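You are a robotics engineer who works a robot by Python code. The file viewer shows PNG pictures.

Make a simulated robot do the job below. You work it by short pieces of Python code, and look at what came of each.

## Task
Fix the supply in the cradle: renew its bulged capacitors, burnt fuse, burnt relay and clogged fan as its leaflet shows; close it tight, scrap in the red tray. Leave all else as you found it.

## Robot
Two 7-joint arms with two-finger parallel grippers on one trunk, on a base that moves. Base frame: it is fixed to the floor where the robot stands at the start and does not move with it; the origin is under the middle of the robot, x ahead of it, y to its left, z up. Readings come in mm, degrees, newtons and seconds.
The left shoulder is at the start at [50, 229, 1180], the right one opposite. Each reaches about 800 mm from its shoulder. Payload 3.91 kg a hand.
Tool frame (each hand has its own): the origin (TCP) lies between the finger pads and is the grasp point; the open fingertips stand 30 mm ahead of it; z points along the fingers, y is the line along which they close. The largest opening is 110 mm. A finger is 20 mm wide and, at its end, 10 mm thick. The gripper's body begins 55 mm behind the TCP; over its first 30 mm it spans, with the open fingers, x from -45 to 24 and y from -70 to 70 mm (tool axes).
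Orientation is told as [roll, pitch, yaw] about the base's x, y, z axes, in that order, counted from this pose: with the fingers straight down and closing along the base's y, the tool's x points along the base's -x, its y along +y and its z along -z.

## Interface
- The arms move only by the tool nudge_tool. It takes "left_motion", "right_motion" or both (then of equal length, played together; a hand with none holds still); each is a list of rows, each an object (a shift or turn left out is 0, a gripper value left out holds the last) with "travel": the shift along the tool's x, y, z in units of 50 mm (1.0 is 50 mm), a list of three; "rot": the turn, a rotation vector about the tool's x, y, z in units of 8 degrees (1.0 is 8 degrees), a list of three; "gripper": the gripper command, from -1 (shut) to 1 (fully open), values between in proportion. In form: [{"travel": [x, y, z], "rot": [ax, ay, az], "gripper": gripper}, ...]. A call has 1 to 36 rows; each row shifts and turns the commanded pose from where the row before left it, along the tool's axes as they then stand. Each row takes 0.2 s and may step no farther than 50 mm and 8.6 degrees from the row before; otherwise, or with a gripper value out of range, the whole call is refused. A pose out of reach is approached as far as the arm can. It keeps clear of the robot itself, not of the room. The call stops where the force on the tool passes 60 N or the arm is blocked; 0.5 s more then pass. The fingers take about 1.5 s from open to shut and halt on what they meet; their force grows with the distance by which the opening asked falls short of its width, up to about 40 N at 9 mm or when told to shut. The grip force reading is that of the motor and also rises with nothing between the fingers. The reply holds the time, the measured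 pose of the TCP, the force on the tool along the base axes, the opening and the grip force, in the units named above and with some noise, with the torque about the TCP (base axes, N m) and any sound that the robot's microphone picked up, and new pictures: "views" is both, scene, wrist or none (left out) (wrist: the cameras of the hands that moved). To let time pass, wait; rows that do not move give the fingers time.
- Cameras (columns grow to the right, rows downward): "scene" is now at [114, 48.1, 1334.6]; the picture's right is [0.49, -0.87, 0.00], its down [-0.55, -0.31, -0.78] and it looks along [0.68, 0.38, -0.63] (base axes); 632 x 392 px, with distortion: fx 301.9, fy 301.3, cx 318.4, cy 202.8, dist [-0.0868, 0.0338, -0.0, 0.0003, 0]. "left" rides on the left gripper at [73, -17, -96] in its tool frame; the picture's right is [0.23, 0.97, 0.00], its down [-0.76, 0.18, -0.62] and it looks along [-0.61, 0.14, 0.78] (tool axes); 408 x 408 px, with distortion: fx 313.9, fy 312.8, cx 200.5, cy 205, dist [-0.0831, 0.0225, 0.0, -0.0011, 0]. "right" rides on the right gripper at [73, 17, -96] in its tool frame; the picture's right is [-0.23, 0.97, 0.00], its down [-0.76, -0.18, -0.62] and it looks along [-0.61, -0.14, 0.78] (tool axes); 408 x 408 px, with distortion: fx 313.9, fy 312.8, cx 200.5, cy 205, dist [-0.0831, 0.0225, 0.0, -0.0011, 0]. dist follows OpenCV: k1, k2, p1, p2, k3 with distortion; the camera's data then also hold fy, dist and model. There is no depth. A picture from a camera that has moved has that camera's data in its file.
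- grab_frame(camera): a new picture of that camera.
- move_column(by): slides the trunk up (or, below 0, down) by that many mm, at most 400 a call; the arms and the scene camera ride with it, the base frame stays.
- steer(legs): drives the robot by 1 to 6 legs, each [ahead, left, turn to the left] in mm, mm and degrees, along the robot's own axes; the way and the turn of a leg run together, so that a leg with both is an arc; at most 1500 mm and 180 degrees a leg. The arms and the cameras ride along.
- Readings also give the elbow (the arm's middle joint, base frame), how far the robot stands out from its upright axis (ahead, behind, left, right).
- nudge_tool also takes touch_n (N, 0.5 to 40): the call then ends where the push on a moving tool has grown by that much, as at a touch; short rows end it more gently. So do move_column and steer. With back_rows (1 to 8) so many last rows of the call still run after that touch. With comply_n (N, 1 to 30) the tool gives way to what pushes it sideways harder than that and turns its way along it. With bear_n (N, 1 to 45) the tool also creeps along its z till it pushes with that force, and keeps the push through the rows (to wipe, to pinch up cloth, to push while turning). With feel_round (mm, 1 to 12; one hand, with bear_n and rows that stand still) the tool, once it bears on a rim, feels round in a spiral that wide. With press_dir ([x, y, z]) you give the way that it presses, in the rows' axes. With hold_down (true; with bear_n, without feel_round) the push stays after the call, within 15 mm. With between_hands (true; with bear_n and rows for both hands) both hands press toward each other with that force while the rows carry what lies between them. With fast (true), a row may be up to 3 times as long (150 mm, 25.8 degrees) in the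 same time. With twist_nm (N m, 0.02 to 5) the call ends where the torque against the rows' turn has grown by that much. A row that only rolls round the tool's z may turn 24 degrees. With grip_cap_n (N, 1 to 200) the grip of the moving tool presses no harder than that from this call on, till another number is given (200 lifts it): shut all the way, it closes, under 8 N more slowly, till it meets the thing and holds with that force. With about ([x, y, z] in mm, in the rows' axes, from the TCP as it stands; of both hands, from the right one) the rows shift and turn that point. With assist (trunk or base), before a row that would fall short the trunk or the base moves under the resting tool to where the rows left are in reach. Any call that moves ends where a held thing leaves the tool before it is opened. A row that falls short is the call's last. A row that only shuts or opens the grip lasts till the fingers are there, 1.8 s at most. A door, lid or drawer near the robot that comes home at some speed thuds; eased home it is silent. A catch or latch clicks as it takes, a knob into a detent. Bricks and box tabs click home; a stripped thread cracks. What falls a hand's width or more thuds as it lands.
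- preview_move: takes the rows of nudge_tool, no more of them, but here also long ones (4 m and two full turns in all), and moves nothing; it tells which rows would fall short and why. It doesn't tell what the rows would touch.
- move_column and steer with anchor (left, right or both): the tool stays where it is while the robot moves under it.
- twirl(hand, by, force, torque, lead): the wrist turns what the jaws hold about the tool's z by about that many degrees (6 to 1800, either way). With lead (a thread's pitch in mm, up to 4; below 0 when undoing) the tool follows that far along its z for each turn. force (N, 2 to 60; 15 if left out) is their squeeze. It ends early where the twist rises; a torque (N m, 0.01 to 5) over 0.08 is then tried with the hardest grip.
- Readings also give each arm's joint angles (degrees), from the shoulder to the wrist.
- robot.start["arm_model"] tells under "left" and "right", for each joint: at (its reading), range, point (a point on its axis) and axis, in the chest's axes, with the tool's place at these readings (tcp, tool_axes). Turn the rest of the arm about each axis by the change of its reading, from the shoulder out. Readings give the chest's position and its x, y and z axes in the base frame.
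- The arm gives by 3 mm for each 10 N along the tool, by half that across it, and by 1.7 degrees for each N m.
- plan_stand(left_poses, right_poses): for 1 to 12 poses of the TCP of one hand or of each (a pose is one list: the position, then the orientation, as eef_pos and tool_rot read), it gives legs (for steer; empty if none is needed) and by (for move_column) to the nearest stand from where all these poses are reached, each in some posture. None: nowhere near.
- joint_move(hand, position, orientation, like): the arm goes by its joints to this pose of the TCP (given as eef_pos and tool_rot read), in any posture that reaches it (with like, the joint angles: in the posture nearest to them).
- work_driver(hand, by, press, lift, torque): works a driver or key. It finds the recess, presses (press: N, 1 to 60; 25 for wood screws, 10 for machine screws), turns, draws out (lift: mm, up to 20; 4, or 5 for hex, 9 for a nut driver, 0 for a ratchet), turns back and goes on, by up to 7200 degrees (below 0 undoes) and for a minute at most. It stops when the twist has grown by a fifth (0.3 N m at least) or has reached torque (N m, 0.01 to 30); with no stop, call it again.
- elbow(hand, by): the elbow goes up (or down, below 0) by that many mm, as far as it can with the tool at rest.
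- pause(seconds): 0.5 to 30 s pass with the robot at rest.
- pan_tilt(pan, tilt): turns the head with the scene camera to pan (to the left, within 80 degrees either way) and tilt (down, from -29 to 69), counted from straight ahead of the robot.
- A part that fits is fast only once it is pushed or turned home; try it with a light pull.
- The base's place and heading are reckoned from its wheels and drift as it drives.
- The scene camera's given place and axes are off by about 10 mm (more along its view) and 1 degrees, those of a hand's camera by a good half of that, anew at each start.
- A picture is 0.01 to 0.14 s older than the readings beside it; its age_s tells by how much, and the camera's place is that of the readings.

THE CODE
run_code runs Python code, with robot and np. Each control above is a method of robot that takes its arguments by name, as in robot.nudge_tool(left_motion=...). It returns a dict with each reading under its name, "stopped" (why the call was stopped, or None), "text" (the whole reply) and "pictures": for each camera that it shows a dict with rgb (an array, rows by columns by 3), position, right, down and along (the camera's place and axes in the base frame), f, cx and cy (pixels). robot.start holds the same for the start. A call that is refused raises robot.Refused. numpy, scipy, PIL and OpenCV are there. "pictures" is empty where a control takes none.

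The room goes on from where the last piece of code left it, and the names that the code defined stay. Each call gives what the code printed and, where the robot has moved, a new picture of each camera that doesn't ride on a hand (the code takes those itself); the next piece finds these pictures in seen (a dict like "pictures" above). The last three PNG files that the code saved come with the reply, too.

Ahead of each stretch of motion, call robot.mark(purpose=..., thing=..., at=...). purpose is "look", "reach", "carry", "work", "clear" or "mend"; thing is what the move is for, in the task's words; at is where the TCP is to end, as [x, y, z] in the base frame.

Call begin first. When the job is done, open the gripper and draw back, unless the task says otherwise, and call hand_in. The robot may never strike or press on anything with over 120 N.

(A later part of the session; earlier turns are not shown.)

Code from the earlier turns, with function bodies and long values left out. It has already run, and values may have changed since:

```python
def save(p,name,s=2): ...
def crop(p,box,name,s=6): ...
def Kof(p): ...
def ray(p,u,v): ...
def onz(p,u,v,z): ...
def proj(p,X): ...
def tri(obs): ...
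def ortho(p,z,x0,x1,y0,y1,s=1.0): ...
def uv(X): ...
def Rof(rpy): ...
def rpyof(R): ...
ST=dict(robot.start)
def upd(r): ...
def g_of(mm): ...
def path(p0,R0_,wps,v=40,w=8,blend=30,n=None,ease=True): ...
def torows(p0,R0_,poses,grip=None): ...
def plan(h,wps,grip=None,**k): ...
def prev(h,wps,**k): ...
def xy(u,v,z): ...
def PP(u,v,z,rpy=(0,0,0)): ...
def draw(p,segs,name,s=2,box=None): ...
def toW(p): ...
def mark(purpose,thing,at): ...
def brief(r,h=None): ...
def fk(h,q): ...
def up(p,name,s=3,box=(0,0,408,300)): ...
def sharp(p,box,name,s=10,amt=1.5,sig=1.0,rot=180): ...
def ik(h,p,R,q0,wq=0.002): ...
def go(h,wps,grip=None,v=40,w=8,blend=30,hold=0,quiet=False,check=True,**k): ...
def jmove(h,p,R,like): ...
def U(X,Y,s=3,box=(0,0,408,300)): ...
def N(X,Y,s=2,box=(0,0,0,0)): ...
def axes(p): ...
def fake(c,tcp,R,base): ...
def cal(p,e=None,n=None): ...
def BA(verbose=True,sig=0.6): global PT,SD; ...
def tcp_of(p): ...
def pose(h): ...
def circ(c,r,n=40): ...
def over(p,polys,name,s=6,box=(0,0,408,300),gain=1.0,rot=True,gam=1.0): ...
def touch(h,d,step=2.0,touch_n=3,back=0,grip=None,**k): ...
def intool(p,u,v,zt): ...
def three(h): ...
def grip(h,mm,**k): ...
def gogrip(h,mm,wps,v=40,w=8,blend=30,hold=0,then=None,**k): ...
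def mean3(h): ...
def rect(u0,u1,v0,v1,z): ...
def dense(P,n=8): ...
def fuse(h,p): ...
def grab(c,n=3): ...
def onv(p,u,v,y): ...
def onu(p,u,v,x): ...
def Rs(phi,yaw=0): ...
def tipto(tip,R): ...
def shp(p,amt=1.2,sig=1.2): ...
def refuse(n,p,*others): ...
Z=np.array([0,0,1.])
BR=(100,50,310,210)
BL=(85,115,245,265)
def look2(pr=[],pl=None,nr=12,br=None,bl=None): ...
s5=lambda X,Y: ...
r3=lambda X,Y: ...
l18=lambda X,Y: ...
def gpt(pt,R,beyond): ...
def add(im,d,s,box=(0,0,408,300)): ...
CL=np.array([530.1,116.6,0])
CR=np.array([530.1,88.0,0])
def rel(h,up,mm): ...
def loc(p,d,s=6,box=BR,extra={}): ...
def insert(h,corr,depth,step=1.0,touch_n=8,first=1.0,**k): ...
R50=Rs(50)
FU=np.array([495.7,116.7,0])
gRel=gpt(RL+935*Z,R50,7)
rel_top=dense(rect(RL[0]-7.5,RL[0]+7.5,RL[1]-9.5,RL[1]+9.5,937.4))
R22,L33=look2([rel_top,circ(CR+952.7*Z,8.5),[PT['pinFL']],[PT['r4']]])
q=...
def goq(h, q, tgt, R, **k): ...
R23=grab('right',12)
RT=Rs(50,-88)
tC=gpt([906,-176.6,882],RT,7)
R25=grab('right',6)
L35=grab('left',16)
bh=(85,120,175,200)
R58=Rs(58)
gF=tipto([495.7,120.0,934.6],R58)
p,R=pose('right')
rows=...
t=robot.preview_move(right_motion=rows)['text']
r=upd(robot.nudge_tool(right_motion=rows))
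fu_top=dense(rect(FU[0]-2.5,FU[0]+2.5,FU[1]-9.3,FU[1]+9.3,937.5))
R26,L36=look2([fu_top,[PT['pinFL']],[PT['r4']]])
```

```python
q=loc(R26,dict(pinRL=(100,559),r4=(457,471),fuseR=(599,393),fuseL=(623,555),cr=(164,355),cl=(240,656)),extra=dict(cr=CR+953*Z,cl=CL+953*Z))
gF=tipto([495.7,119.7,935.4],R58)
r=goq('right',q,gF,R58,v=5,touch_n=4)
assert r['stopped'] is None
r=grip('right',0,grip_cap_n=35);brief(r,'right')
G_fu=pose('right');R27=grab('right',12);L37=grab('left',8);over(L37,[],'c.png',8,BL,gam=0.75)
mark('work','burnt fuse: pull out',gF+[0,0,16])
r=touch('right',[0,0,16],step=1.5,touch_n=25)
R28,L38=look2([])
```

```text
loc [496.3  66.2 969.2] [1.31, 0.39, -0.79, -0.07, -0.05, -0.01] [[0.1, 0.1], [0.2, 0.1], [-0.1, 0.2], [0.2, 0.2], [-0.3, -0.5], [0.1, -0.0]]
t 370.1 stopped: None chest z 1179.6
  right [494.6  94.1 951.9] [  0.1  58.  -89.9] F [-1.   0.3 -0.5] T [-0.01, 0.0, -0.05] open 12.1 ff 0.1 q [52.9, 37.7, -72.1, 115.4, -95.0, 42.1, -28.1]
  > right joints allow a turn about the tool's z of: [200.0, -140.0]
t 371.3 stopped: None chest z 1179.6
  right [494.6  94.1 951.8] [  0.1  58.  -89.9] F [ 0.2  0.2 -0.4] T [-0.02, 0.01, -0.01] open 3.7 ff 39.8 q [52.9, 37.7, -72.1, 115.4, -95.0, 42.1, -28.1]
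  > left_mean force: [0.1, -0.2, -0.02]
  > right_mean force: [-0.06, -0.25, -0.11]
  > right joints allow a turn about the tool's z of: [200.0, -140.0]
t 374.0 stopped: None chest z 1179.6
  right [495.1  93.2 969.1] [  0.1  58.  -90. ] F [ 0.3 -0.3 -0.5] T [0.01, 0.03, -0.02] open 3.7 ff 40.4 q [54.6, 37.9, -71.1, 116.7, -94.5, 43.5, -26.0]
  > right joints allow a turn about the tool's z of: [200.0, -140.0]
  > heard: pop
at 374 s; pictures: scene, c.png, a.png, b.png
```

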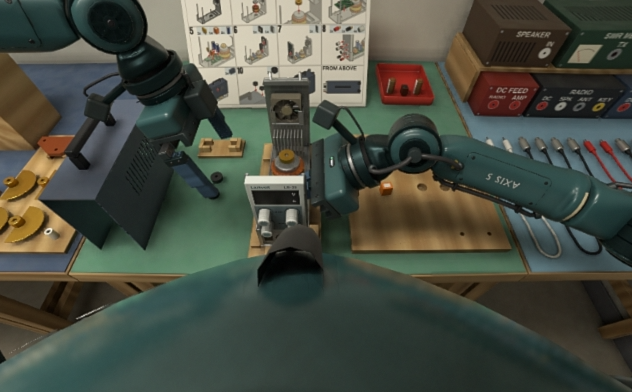

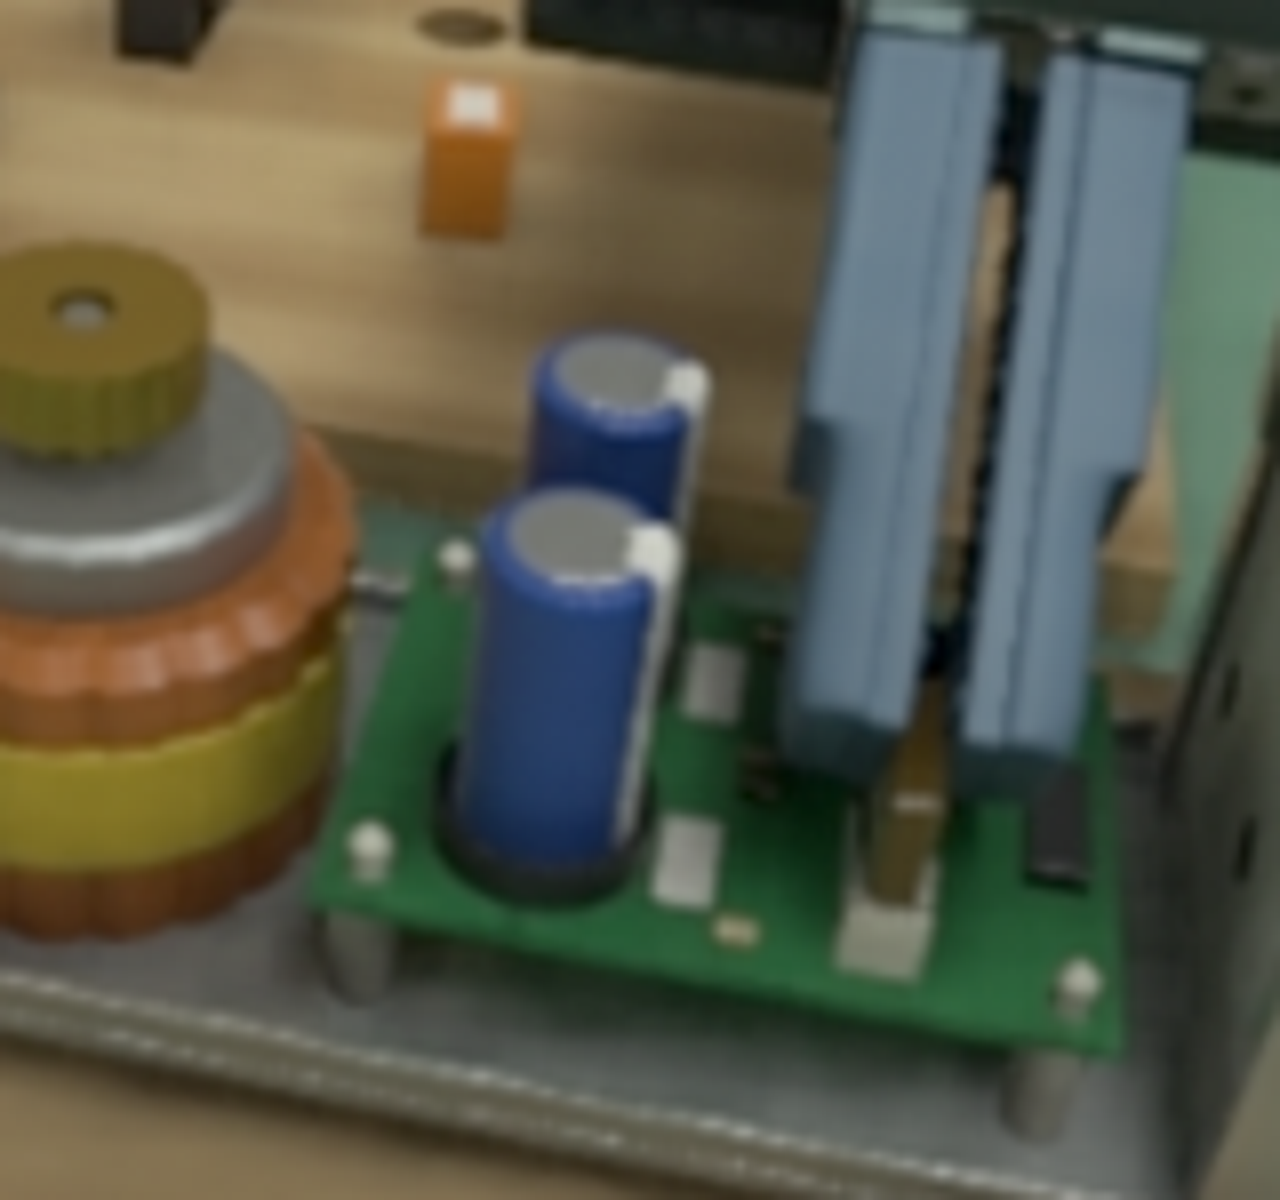

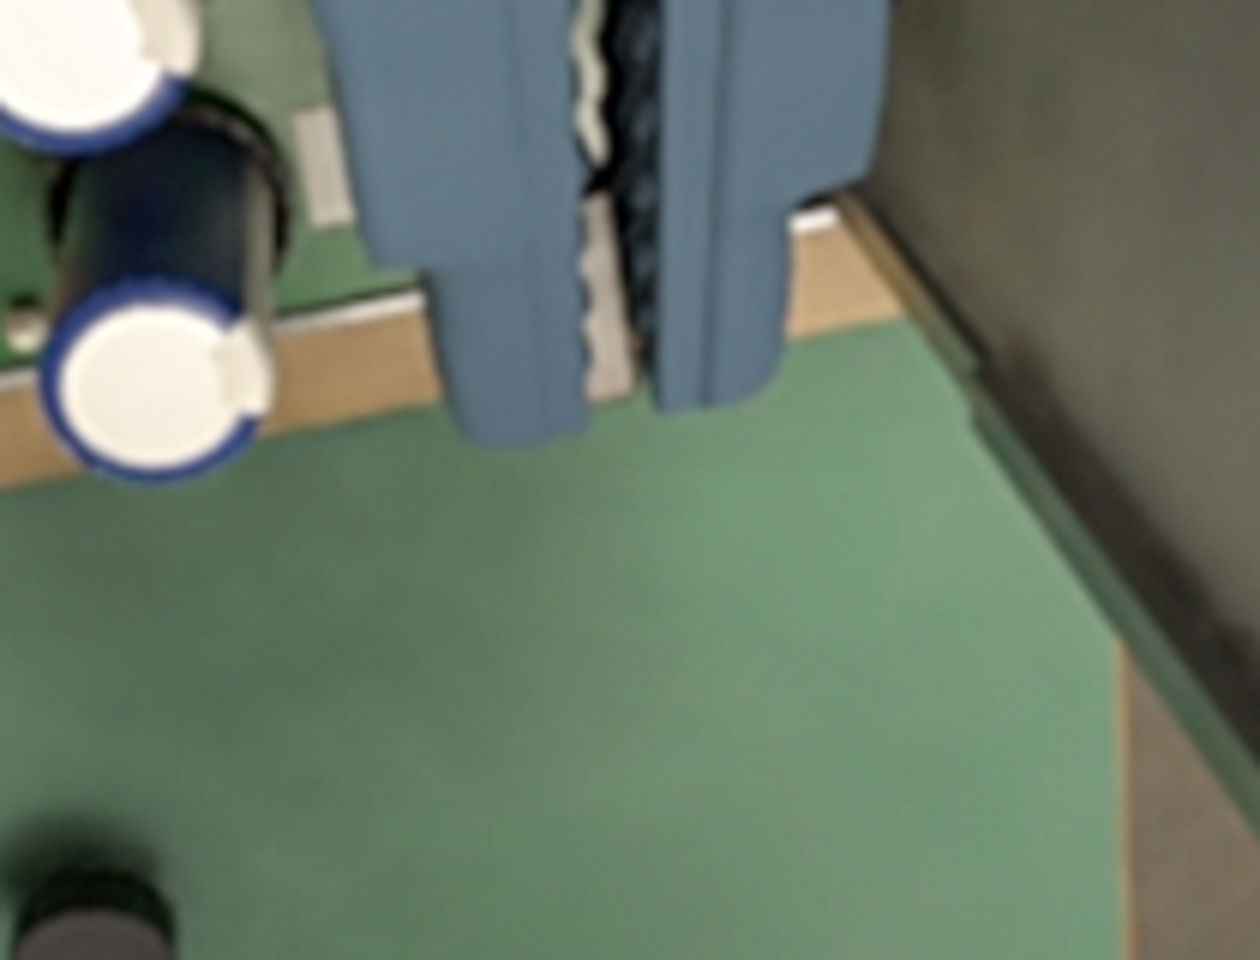

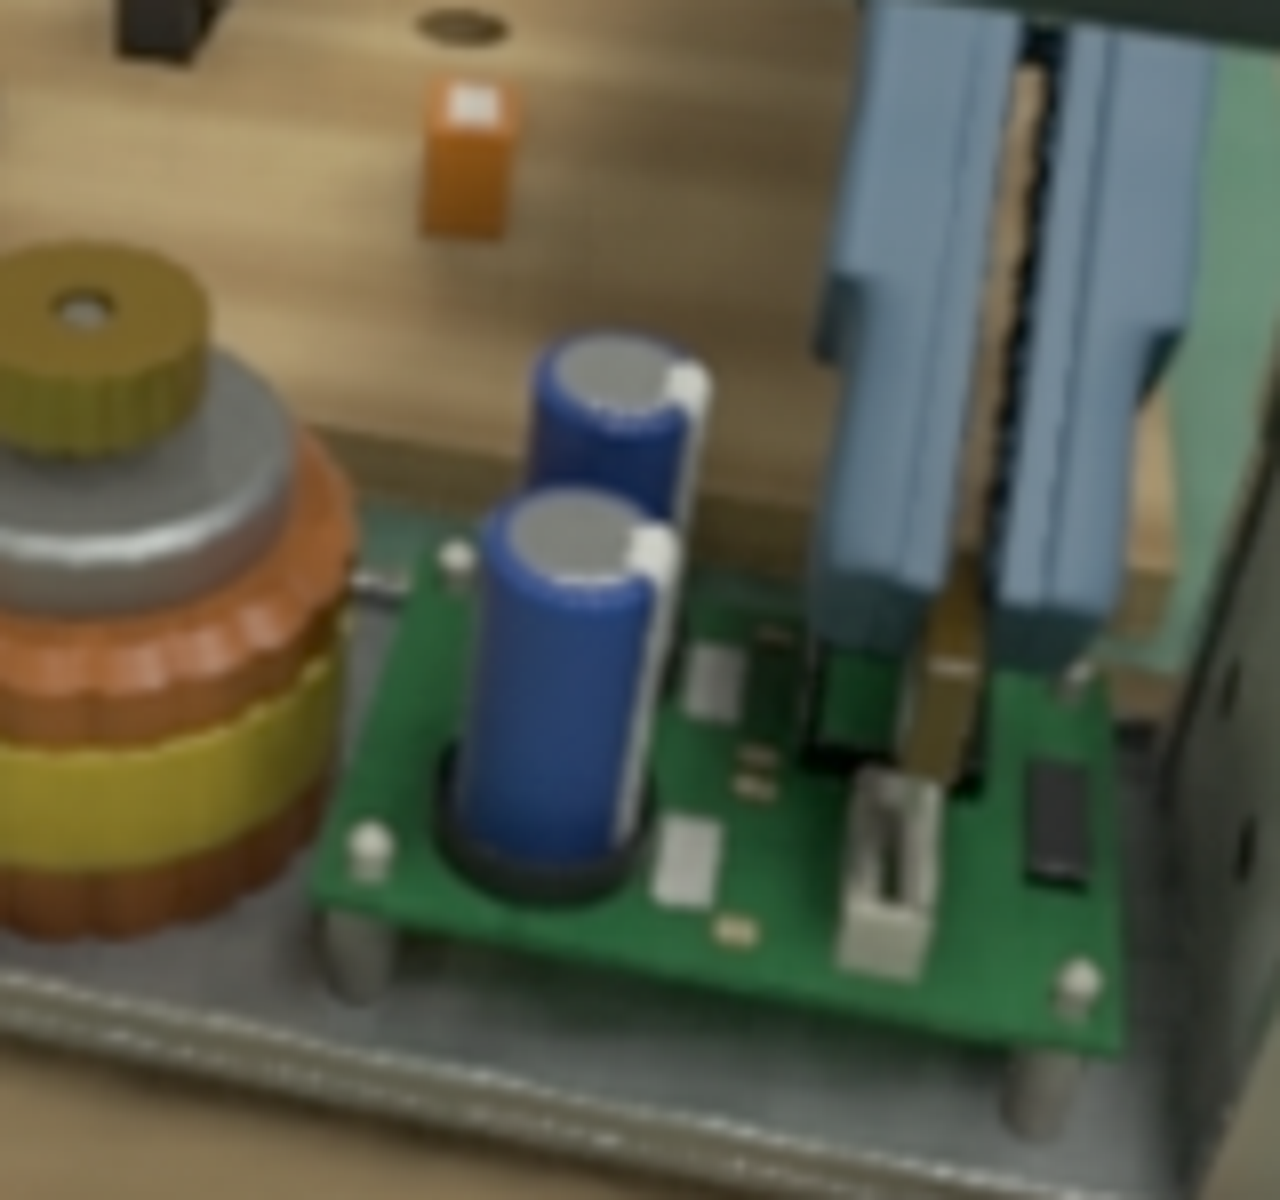

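```python
RT=Rs(58,-88)
tD=tipto([892,-220,885.5],RT)
mark('carry','burnt fuse to the red tray',tD)
r=go('right',[([496,0,1000],R58),([690,-180,1010],Rs(58,-60)),(tD+[-15,0,60],RT),(tD+[0,0,8],RT)],blend=60,v=40,w=7)
r=touch('right',[0,0,-9],step=2.0,touch_n=3)
R29=grab('right',6);over(shp(R29),[],'b.png',3,gam=0.8)
assert ST['right_opening']>2.5
p,R=pose('right')
mark('clear','burnt fuse in the red tray',p+[-25,0,50])
grip('right',12)
SF=np.array([583.9,-251.6,0])
gS=tipto([SF[0],SF[1]+3.0,885.0],R58)
mark('reach','new fuse',gS)
r=go('right',[(p+[-20,0,50],R),([715,-265,985],Rs(58,-52)),(gS+[0,-20,22],R58)],blend=50,v=40,w=7)
sf_top=dense(rect(SF[0]-2.5,SF[0]+2.5,SF[1]-9.3,SF[1]+9.3,887))
R30=grab('right',16);over(shp(R30),[sf_top,[PT['hole1']],[PT['hole2']],[PT['sprel']]],'a.png',4,gam=0.8);print(three('right'))
```

```text
t 378.0 stopped: None chest z 1179.3
  right [ 866.9 -220.6  906.6] [  -0.7   58.3 -178.5] F [-0.3 -0.8 -0.8] T [-0.03, -0.0, 0.0] open 3.7 ff 40.0 q [57.9, 28.7, -57.1, 53.9, -148.3, 31.2, 32.3]
  > right joints allow a turn about the tool's z of: [170.0, -290.0]
t 379.3 stopped: None chest z 1179.3
  right [ 867.1 -218.8  899.5] [  -0.7   58.2 -178.4] F [-0.7  0.1 -0.6] T [0.01, -0.04, 0.02] open 3.7 ff 40.2 q [57.5, 28.0, -57.1, 52.8, -148.8, 30.2, 32.3]
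  > right joints allow a turn about the tool's z of: [170.0, -290.0]
t 383.3 stopped: None chest z 1181.2
  right [ 584.7 -294.3  924.6] [  0.1  57.7 -90.2] F [ 0.4 -0.7  0.2] T [-0.03, 0.01, -0.01] open 11.5 ff 0.0 q [41.9, 63.0, -47.2, 70.3, -50.0, 84.7, -96.5]
  > right joints allow a turn about the tool's z of: [280.0, -80.0]
[[ 585.4 -294.3  925.6]
 [ 584.7 -294.3  924.6]
 [ 584.7 -293.2  924.7]]
at 383 s; pictures: scene, b.png, a.png
```

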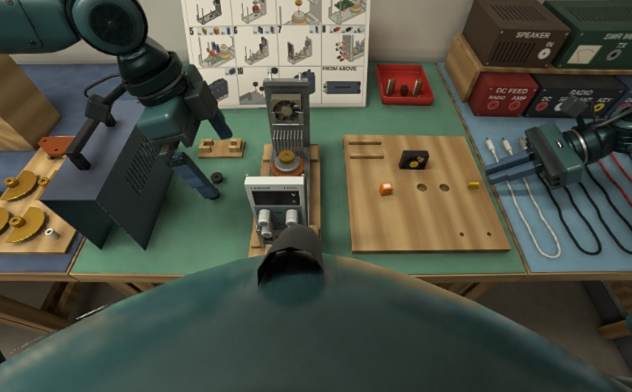

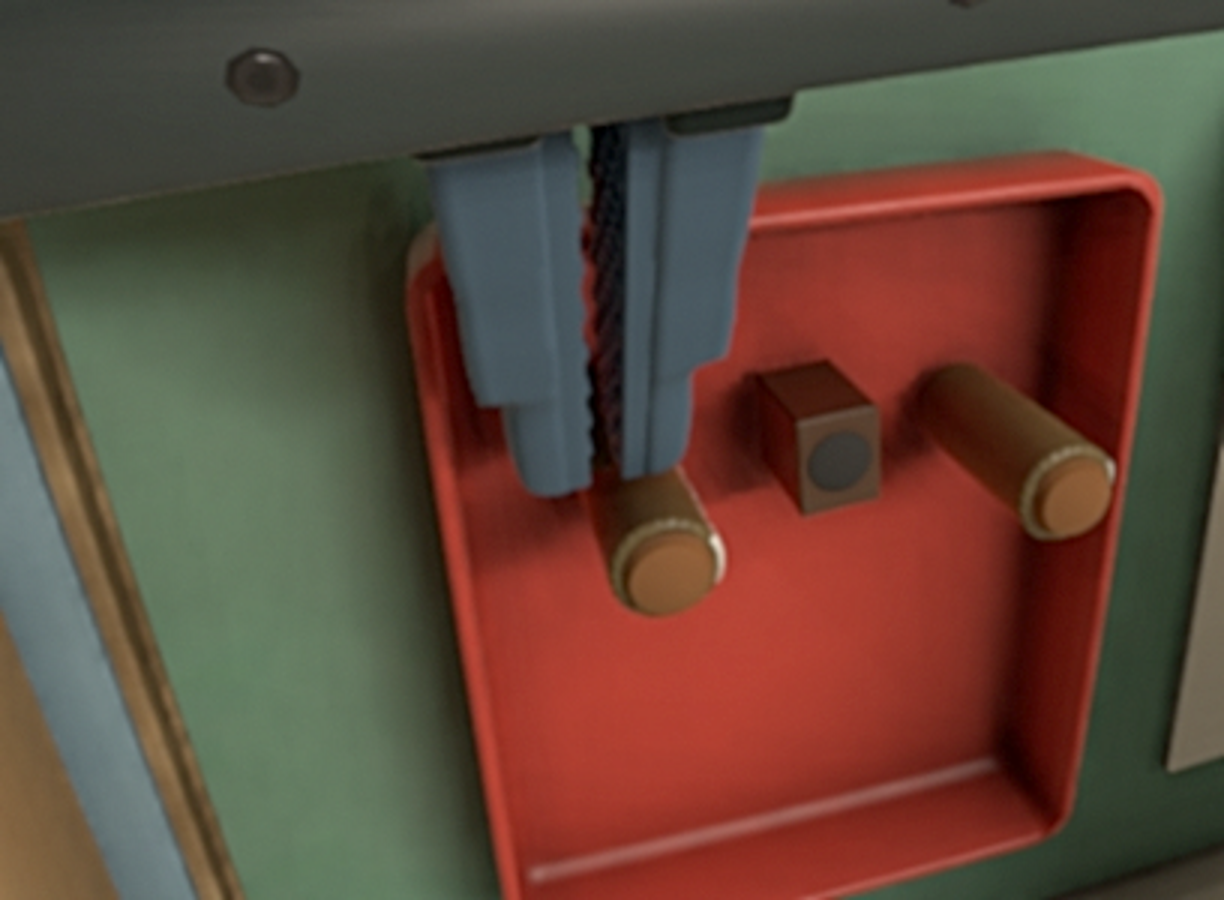

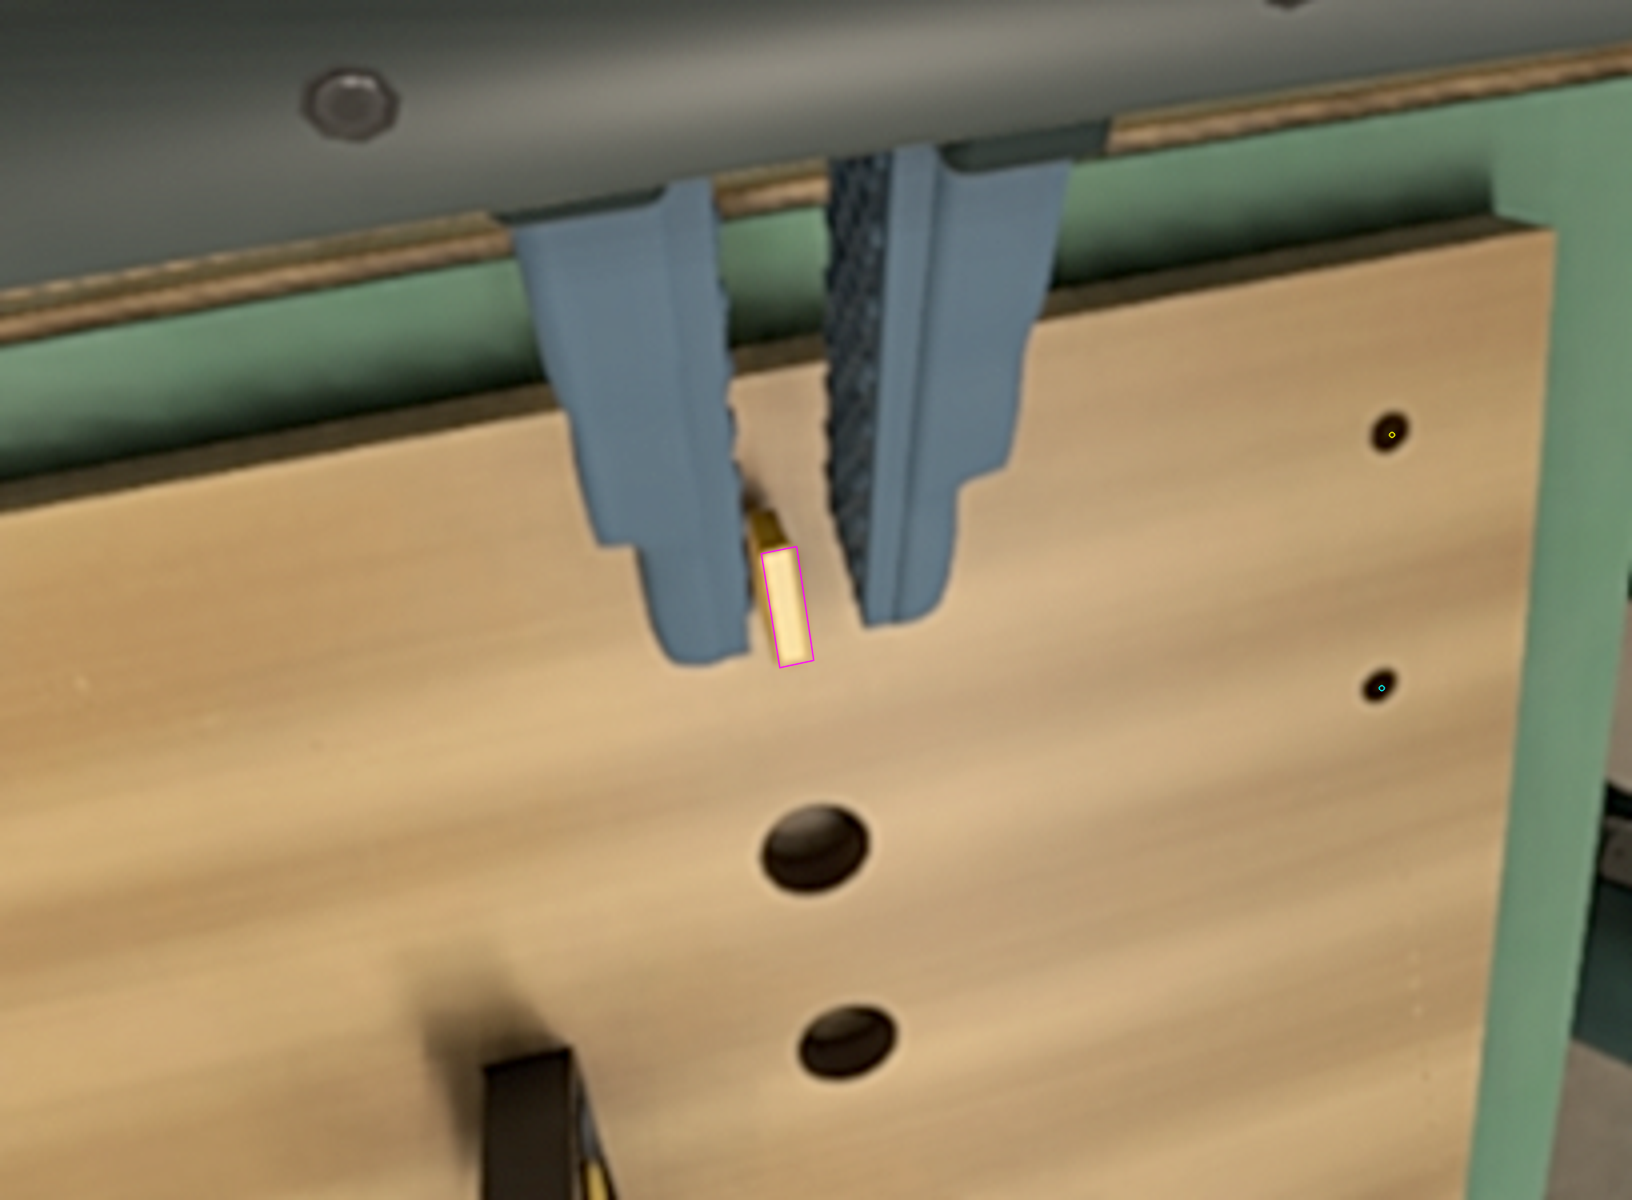

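```python
q=loc(R30,dict(hole1=(1379,686),hole2=(1389,432),spfuse=(787,606),fanFRb=(571,1047)),4,(0,0,408,300))
r=goq('right',q,gS,R58,v=5,touch_n=4)
assert r['stopped'] is None
r=grip('right',0,grip_cap_n=35);brief(r,'right')
assert 2.5<ST['right_opening']<6
R31=grab('right',12)
mark('carry','new fuse to its holder',G_fu[0])
r=touch('right',[0,0,14],step=3,touch_n=15)
p,R=pose('right');hv=np.array([494.8,93.6,966.0])
r=go('right',[(p+[-8,15,60],R58),([500,-10,1000],R58),(hv+[0,-12,12],R58),(hv,R58)],blend=40,v=36)
R32,L39=look2([]);print(three('right'));over(shp(R27),[],'c.png',6,BR,gam=0.8)
```

```text
loc [ 584.6 -294.   925.2] [-0.12, 0.27, 0.53, 0.07, -0.02, 0.07] [[0.1, 0.1], [-0.1, -0.2], [0.3, 0.4], [-0.4, -0.4]]
t 385.3 stopped: None chest z 1181.2
  right [ 583.6 -273.2  899.1] [ -0.2  58.2 -89.9] F [-0.1 -0.3  0.5] T [0.03, 0.01, 0.0] open 11.5 ff 0.1 q [39.8, 60.6, -48.0, 70.8, -50.8, 81.7, -97.6]
  > right joints allow a turn about the tool's z of: [280.0, -80.0]
t 386.1 stopped: None chest z 1181.2
  right [ 584.  -273.2  899.3] [ -0.1  58.2 -89.9] F [ 0.3 -0.2 -0.3] T [0.04, 0.01, -0.02] open 3.8 ff 40.1 q [39.8, 60.6, -47.9, 70.8, -50.8, 81.6, -97.6]
  > left_mean force: [0.18, 0.08, -0.29]
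  > right_mean force: [0.39, 0.19, 0.08]
  > right joints allow a turn about the tool's z of: [280.0, -80.0]
t 387.5 stopped: None chest z 1181.2
  right [ 584.3 -273.3  913.8] [ -0.   58.2 -89.8] F [-0.2 -0.2 -0.5] T [0.01, 0.03, 0.0] open 3.7 ff 40.3 q [40.5, 61.7, -47.4, 72.5, -50.5, 82.0, -95.8]
  > right joints allow a turn about the tool's z of: [280.0, -80.0]
t 390.5 stopped: None chest z 1180.7
  right [494.5  95.  966.5] [ -0.7  58.  -90.4] F [-0.9 -0.1  0.1] T [0.02, 0.03, 0.01] open 3.7 ff 40.3 q [52.2, 37.0, -68.8, 116.3, -95.1, 45.3, -26.6]
  > right joints allow a turn about the tool's z of: [200.0, -140.0]
[[494.6  95.9 966.6]
 [494.5  95.  966.5]
 [494.8  94.4 967.3]]
at 391 s; pictures: scene, a.png, b.png, c.png
```

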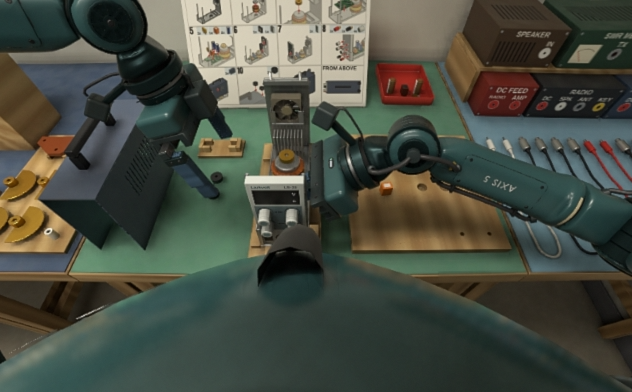

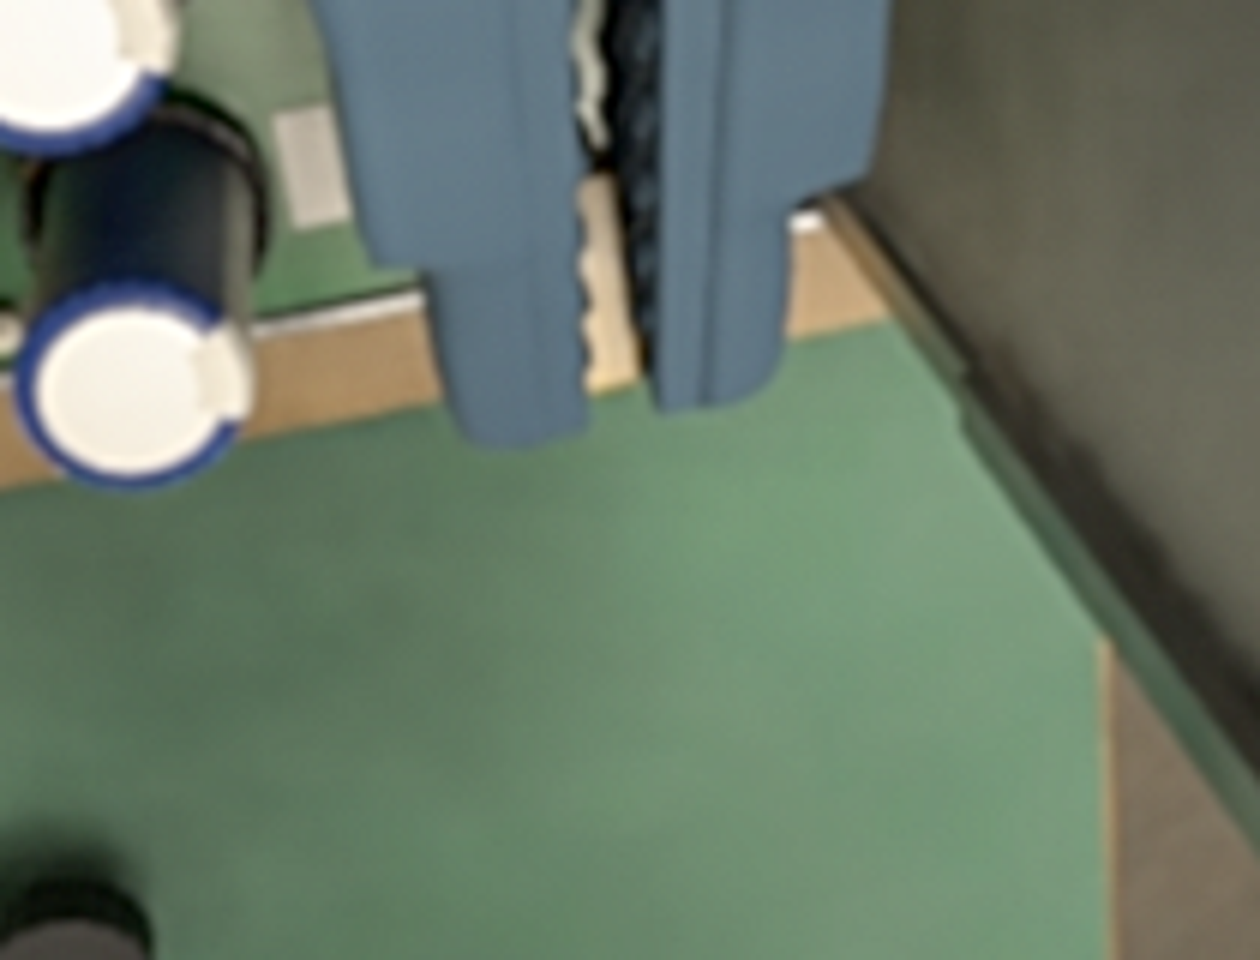

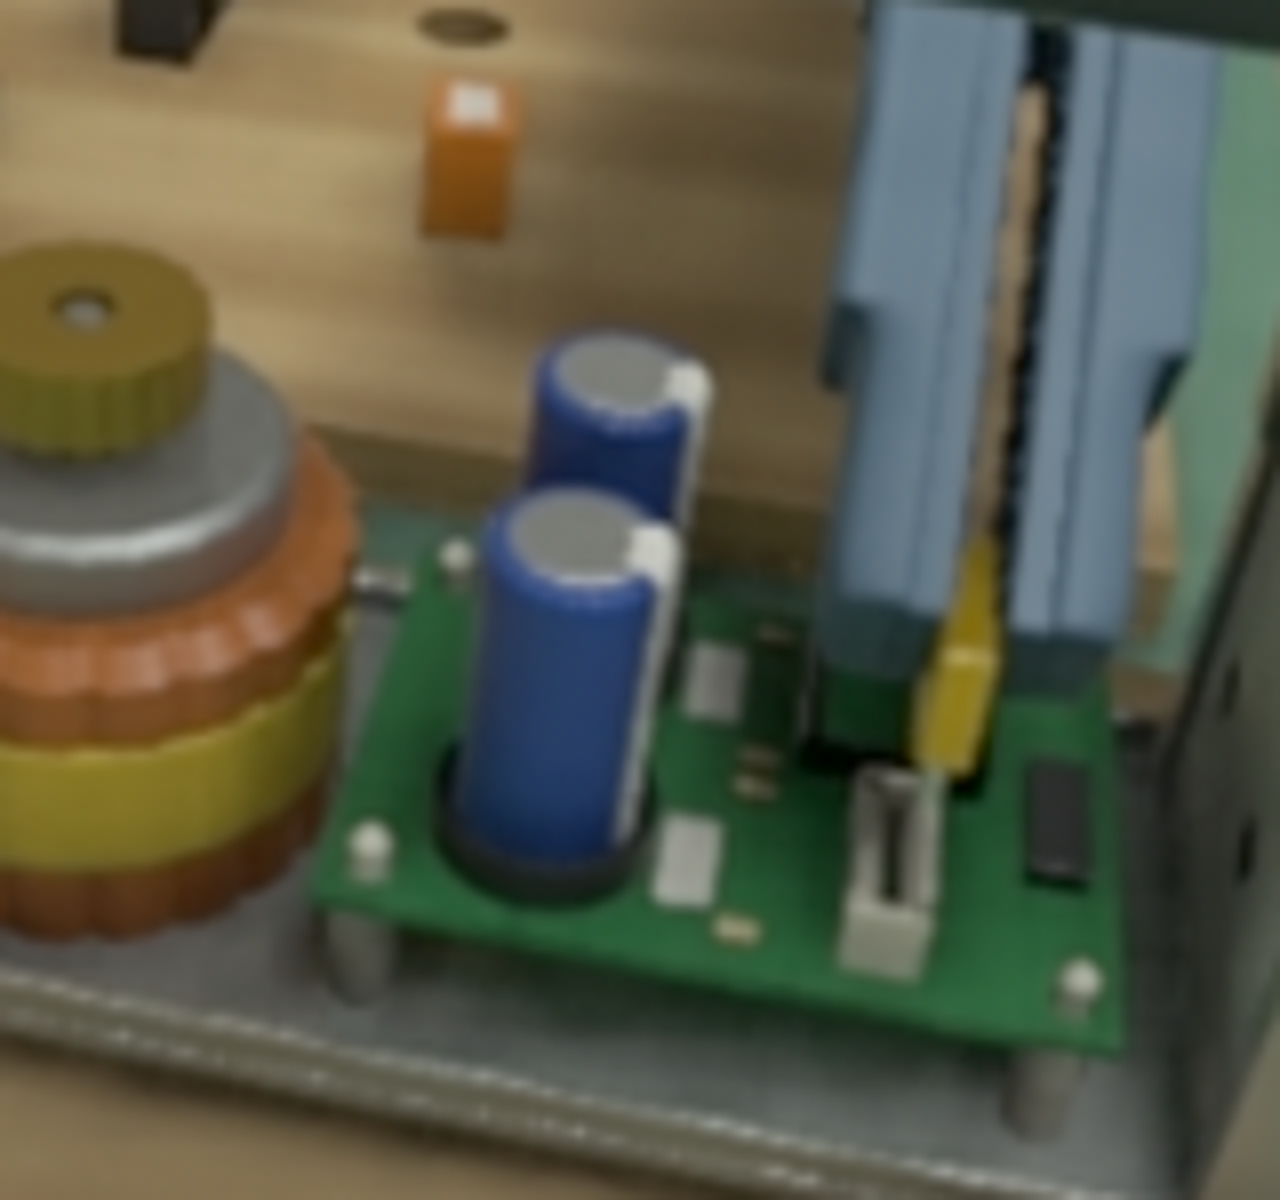

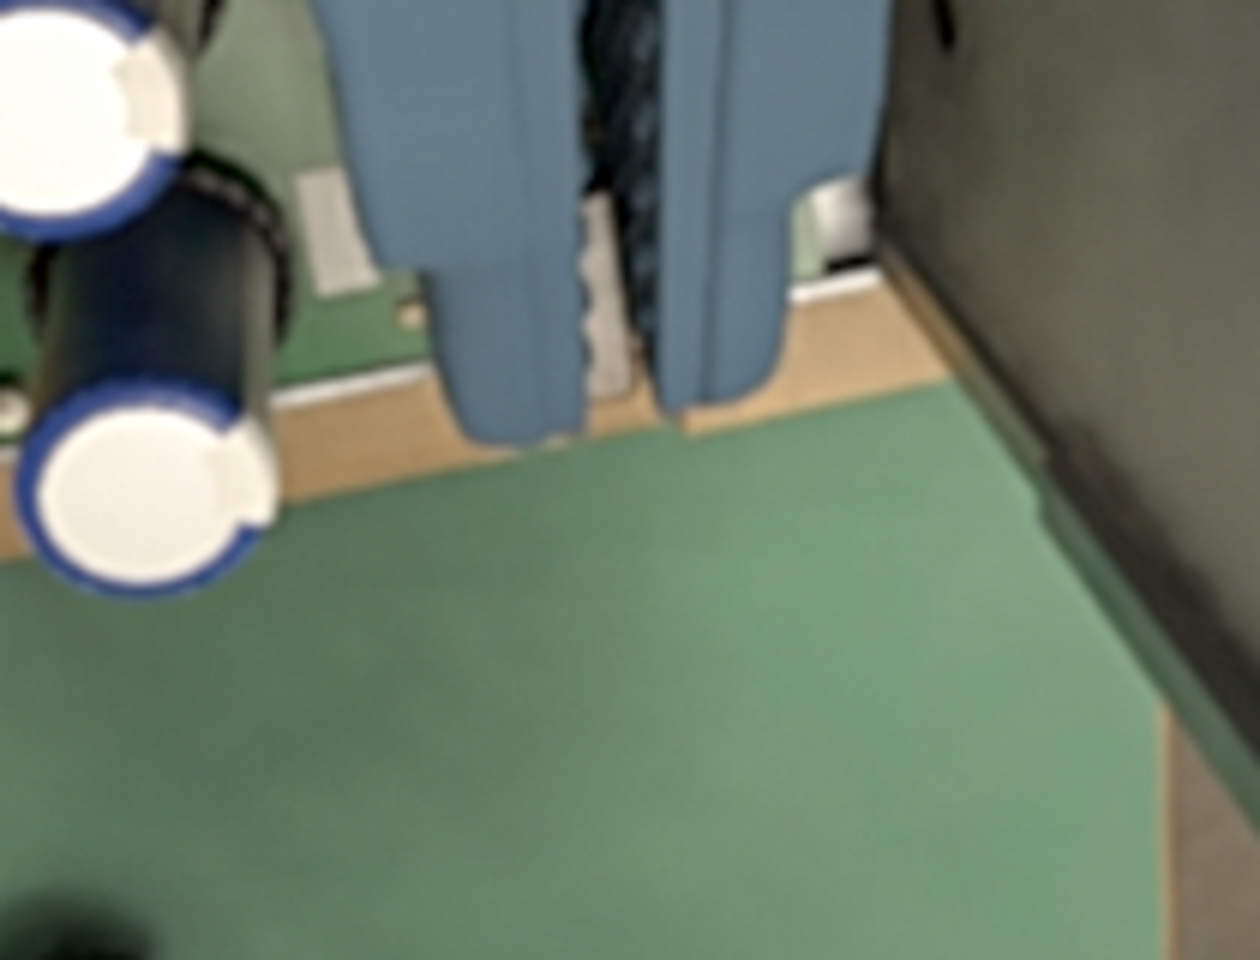

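```python
ex=dict(cr=CR+953*Z,cl=CL+953*Z)
ql=loc(L39,dict(pinRR=(456,555),pinRL=(370,843),pinFL=(1080,979),r4=(736,930),padL=(687,861),padR=(716,683)),8,BL)
q27=loc(R27,dict(cl=(143,496),padL=(336,232),r4=(412,315),pinRL=(7,411)),extra=ex)
q28=loc(R28,dict(cl=(155,384),padL=(332,165),pinRL=(25,328)),extra=ex)
q32=loc(R32,dict(cl=(131,390),padL=(314,166),pinRL=(3,333)),extra=ex)
print('old seated',tri([(cal(ql),*U(915,802,8,BL)),(cal(q27),*U(610,397,6,BR))]))
print('old lifted',tri([(cal(ql),*U(955,666,8,BL)),(cal(q28),*U(610,399,6,BR))]))
print('new',tri([(cal(ql),*U(972,655,8,BL)),(cal(q32),*U(614,387,6,BR))]))
print('holder slot ends',onz(cal(ql),*U(888,903,8,BL),925.5),onz(cal(ql),*U(897,780,8,BL),925.5))
print('fuse low end',onv(cal(ql),*U(946,776,8,BL),126.5))
over(shp(L39),[],'a.png',16,(105,130,165,200),gam=0.7)
```

```text
loc [ 536.1  204.9 1019.6] [0.59, -0.21, 0.27, -0.01, -0.03, -0.02] [[-0.2, -0.1], [0.2, 0.3], [0.0, -0.1], [0.2, -0.1], [-0.1, -0.1], [-0.0, 0.2]]
loc [495.1  93.2 952.5] [0.58, -0.85, 0.66, 0.04, -0.04, -0.05] [[-0.2, 0.4], [0.0, -0.2], [-0.5, -0.2], [0.8, -0.1]]
loc [495.2  93.1 968.7] [0.09, -0.11, -0.44, 0.01, -0.03, -0.01] [[-0.3, 0.2], [0.3, -0.1], [0.1, -0.1]]
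loc [494.1  94.3 966. ] [-0.41, -0.7, -0.49, -0.01, -0.06, -0.03] [[-0.5, 0.2], [0.2, -0.2], [0.5, 0.1]]
old seated (array([495.6, 125.7, 937.5]), [array([-0.5, -0.1]), array([ 0.8, -0.1])])
old lifted (array([495.5, 125.5, 954. ]), [array([-0.2, -0. ]), array([ 0.2, -0. ])])
new (array([494.1, 124. , 954.3]), [array([-0.2, -0. ]), array([ 0.3, -0. ])])
holder slot ends [496.2 126.9 925.5] [496.2 109.2 925.5]
fuse low end [494.  126.5 942. ]
at 391 s; pictures: a.png
```

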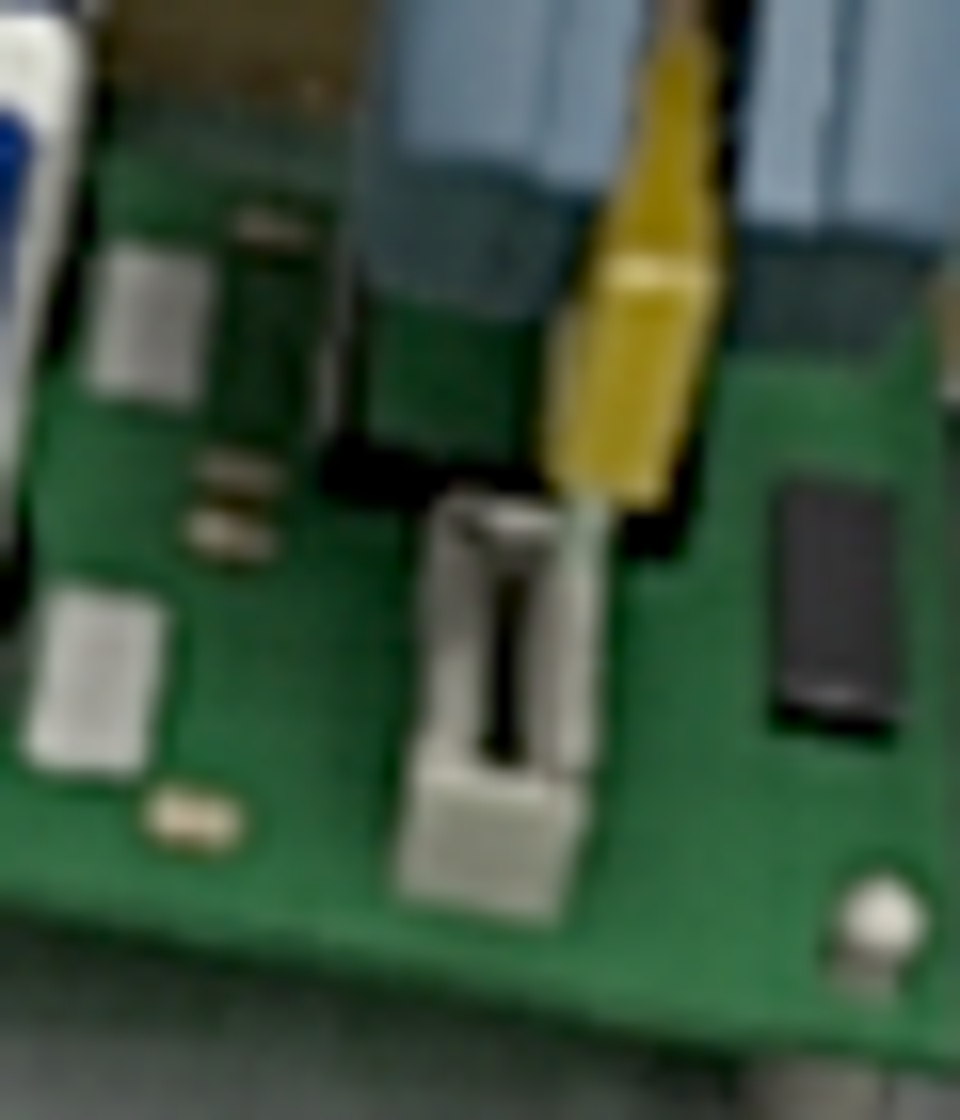

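```python
mark('work','new fuse: press into its holder',[496,96,949])
r=insert('right',[1.6,1.5],20,touch_n=10,first=2)
R33,L40=look2([]);print(three('right'))
```

```text
t 395.0 stopped: None chest z 1180.7
  right [495.2  95.5 950.6] [ -0.7  58.4 -90.6] F [-1.8  1.9  6.1] T [0.16, 0.1, 0.06] open 3.7 ff 40.3 q [50.3, 36.8, -69.5, 114.8, -95.4, 43.7, -28.9]
  > right joints allow a turn about the tool's z of: [200.0, -140.0]
  > heard: snap
[[494.7  96.8 951.1]
 [495.2  95.5 950.6]
 [496.   95.  951.2]]
at 395 s; pictures: scene, a.png, b.png
```

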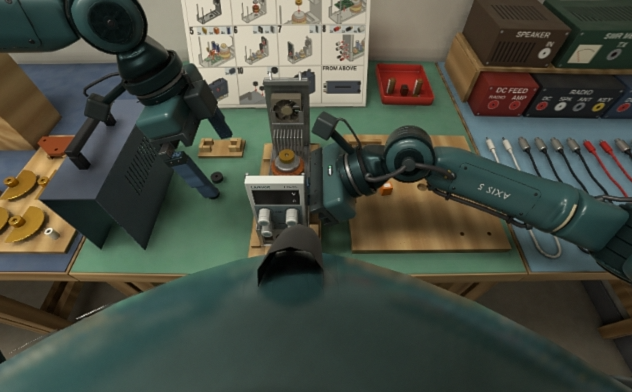

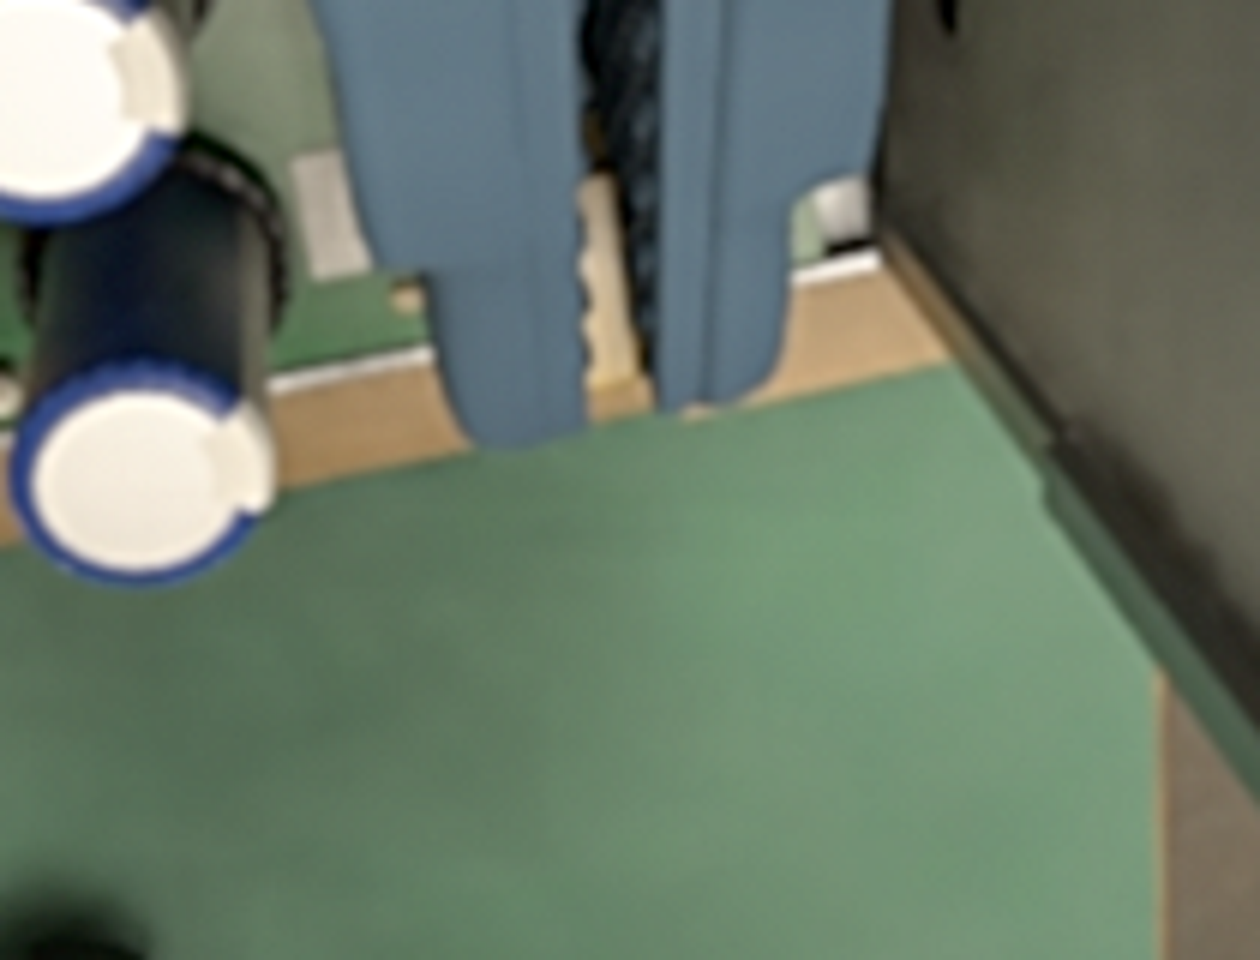

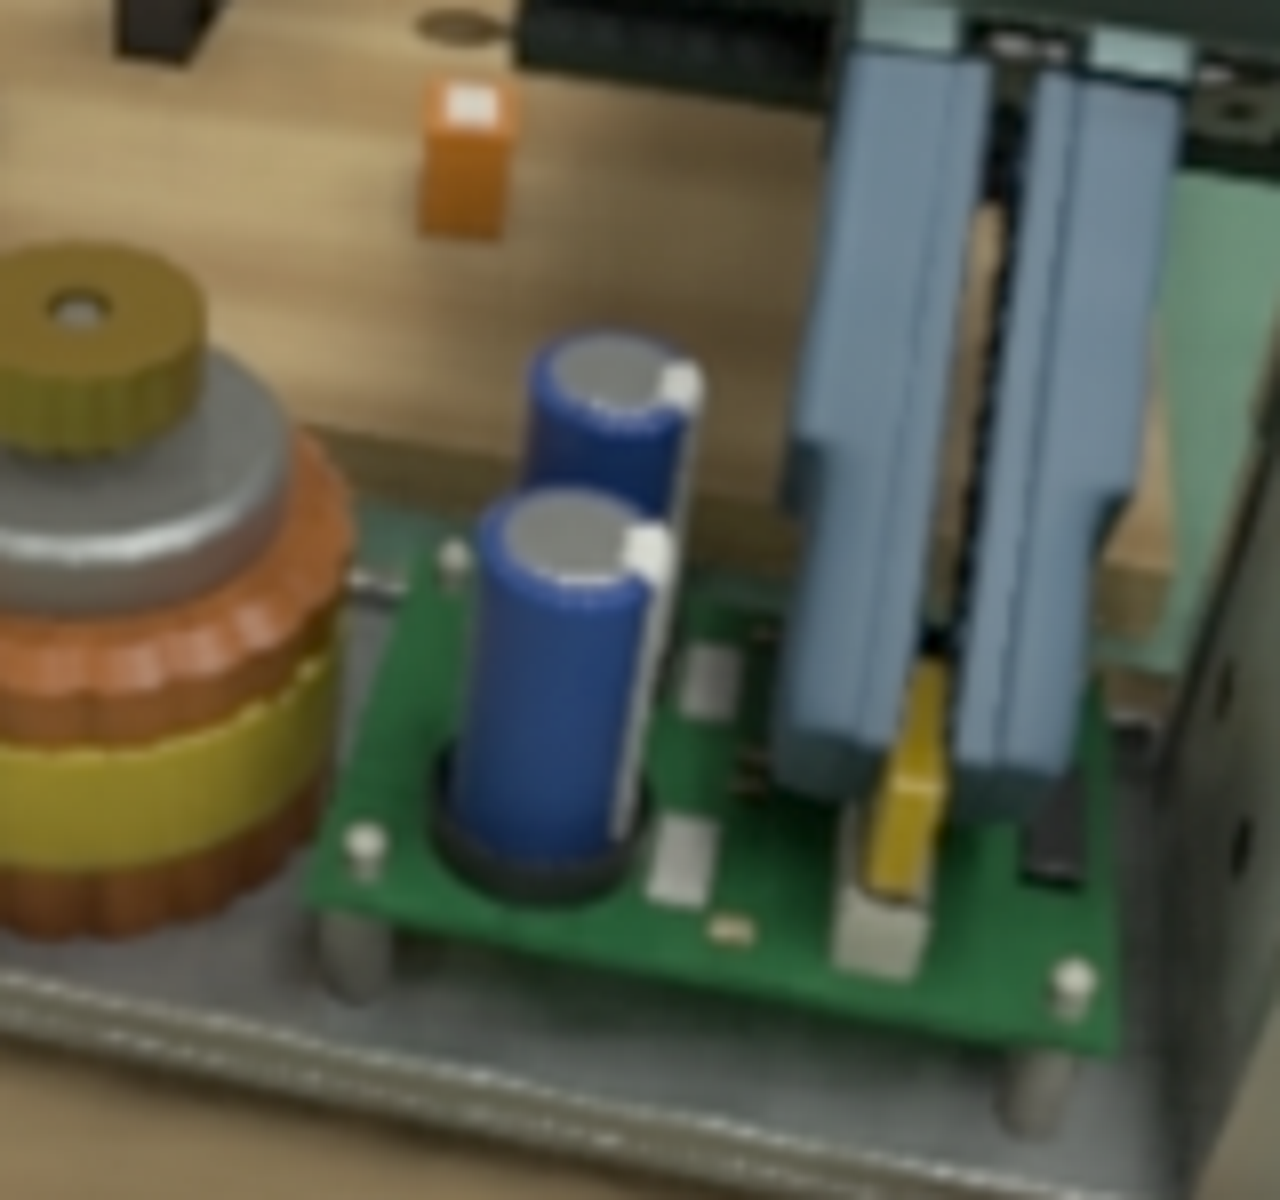

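```python
r=rel('right',[-0.4,0,2.5],11)
R34,L41=look2([]);print(three('right'))
```

```text
t 395.7 stopped: None chest z 1180.6
  right [495.7  94.5 949.3] [ -0.8  57.9 -90.8] F [-0.9 -0.   0.5] T [-0.02, -0.02, 0.0] open 10.5 ff 0.1 q [50.5, 36.8, -69.6, 114.9, -95.8, 44.1, -28.4]
  > right joints allow a turn about the tool's z of: [200.0, -140.0]
[[495.7  95.  949.5]
 [495.7  94.5 949.3]
 [496.2  94.2 950.4]]
at 396 s; pictures: scene, a.png, b.png
```

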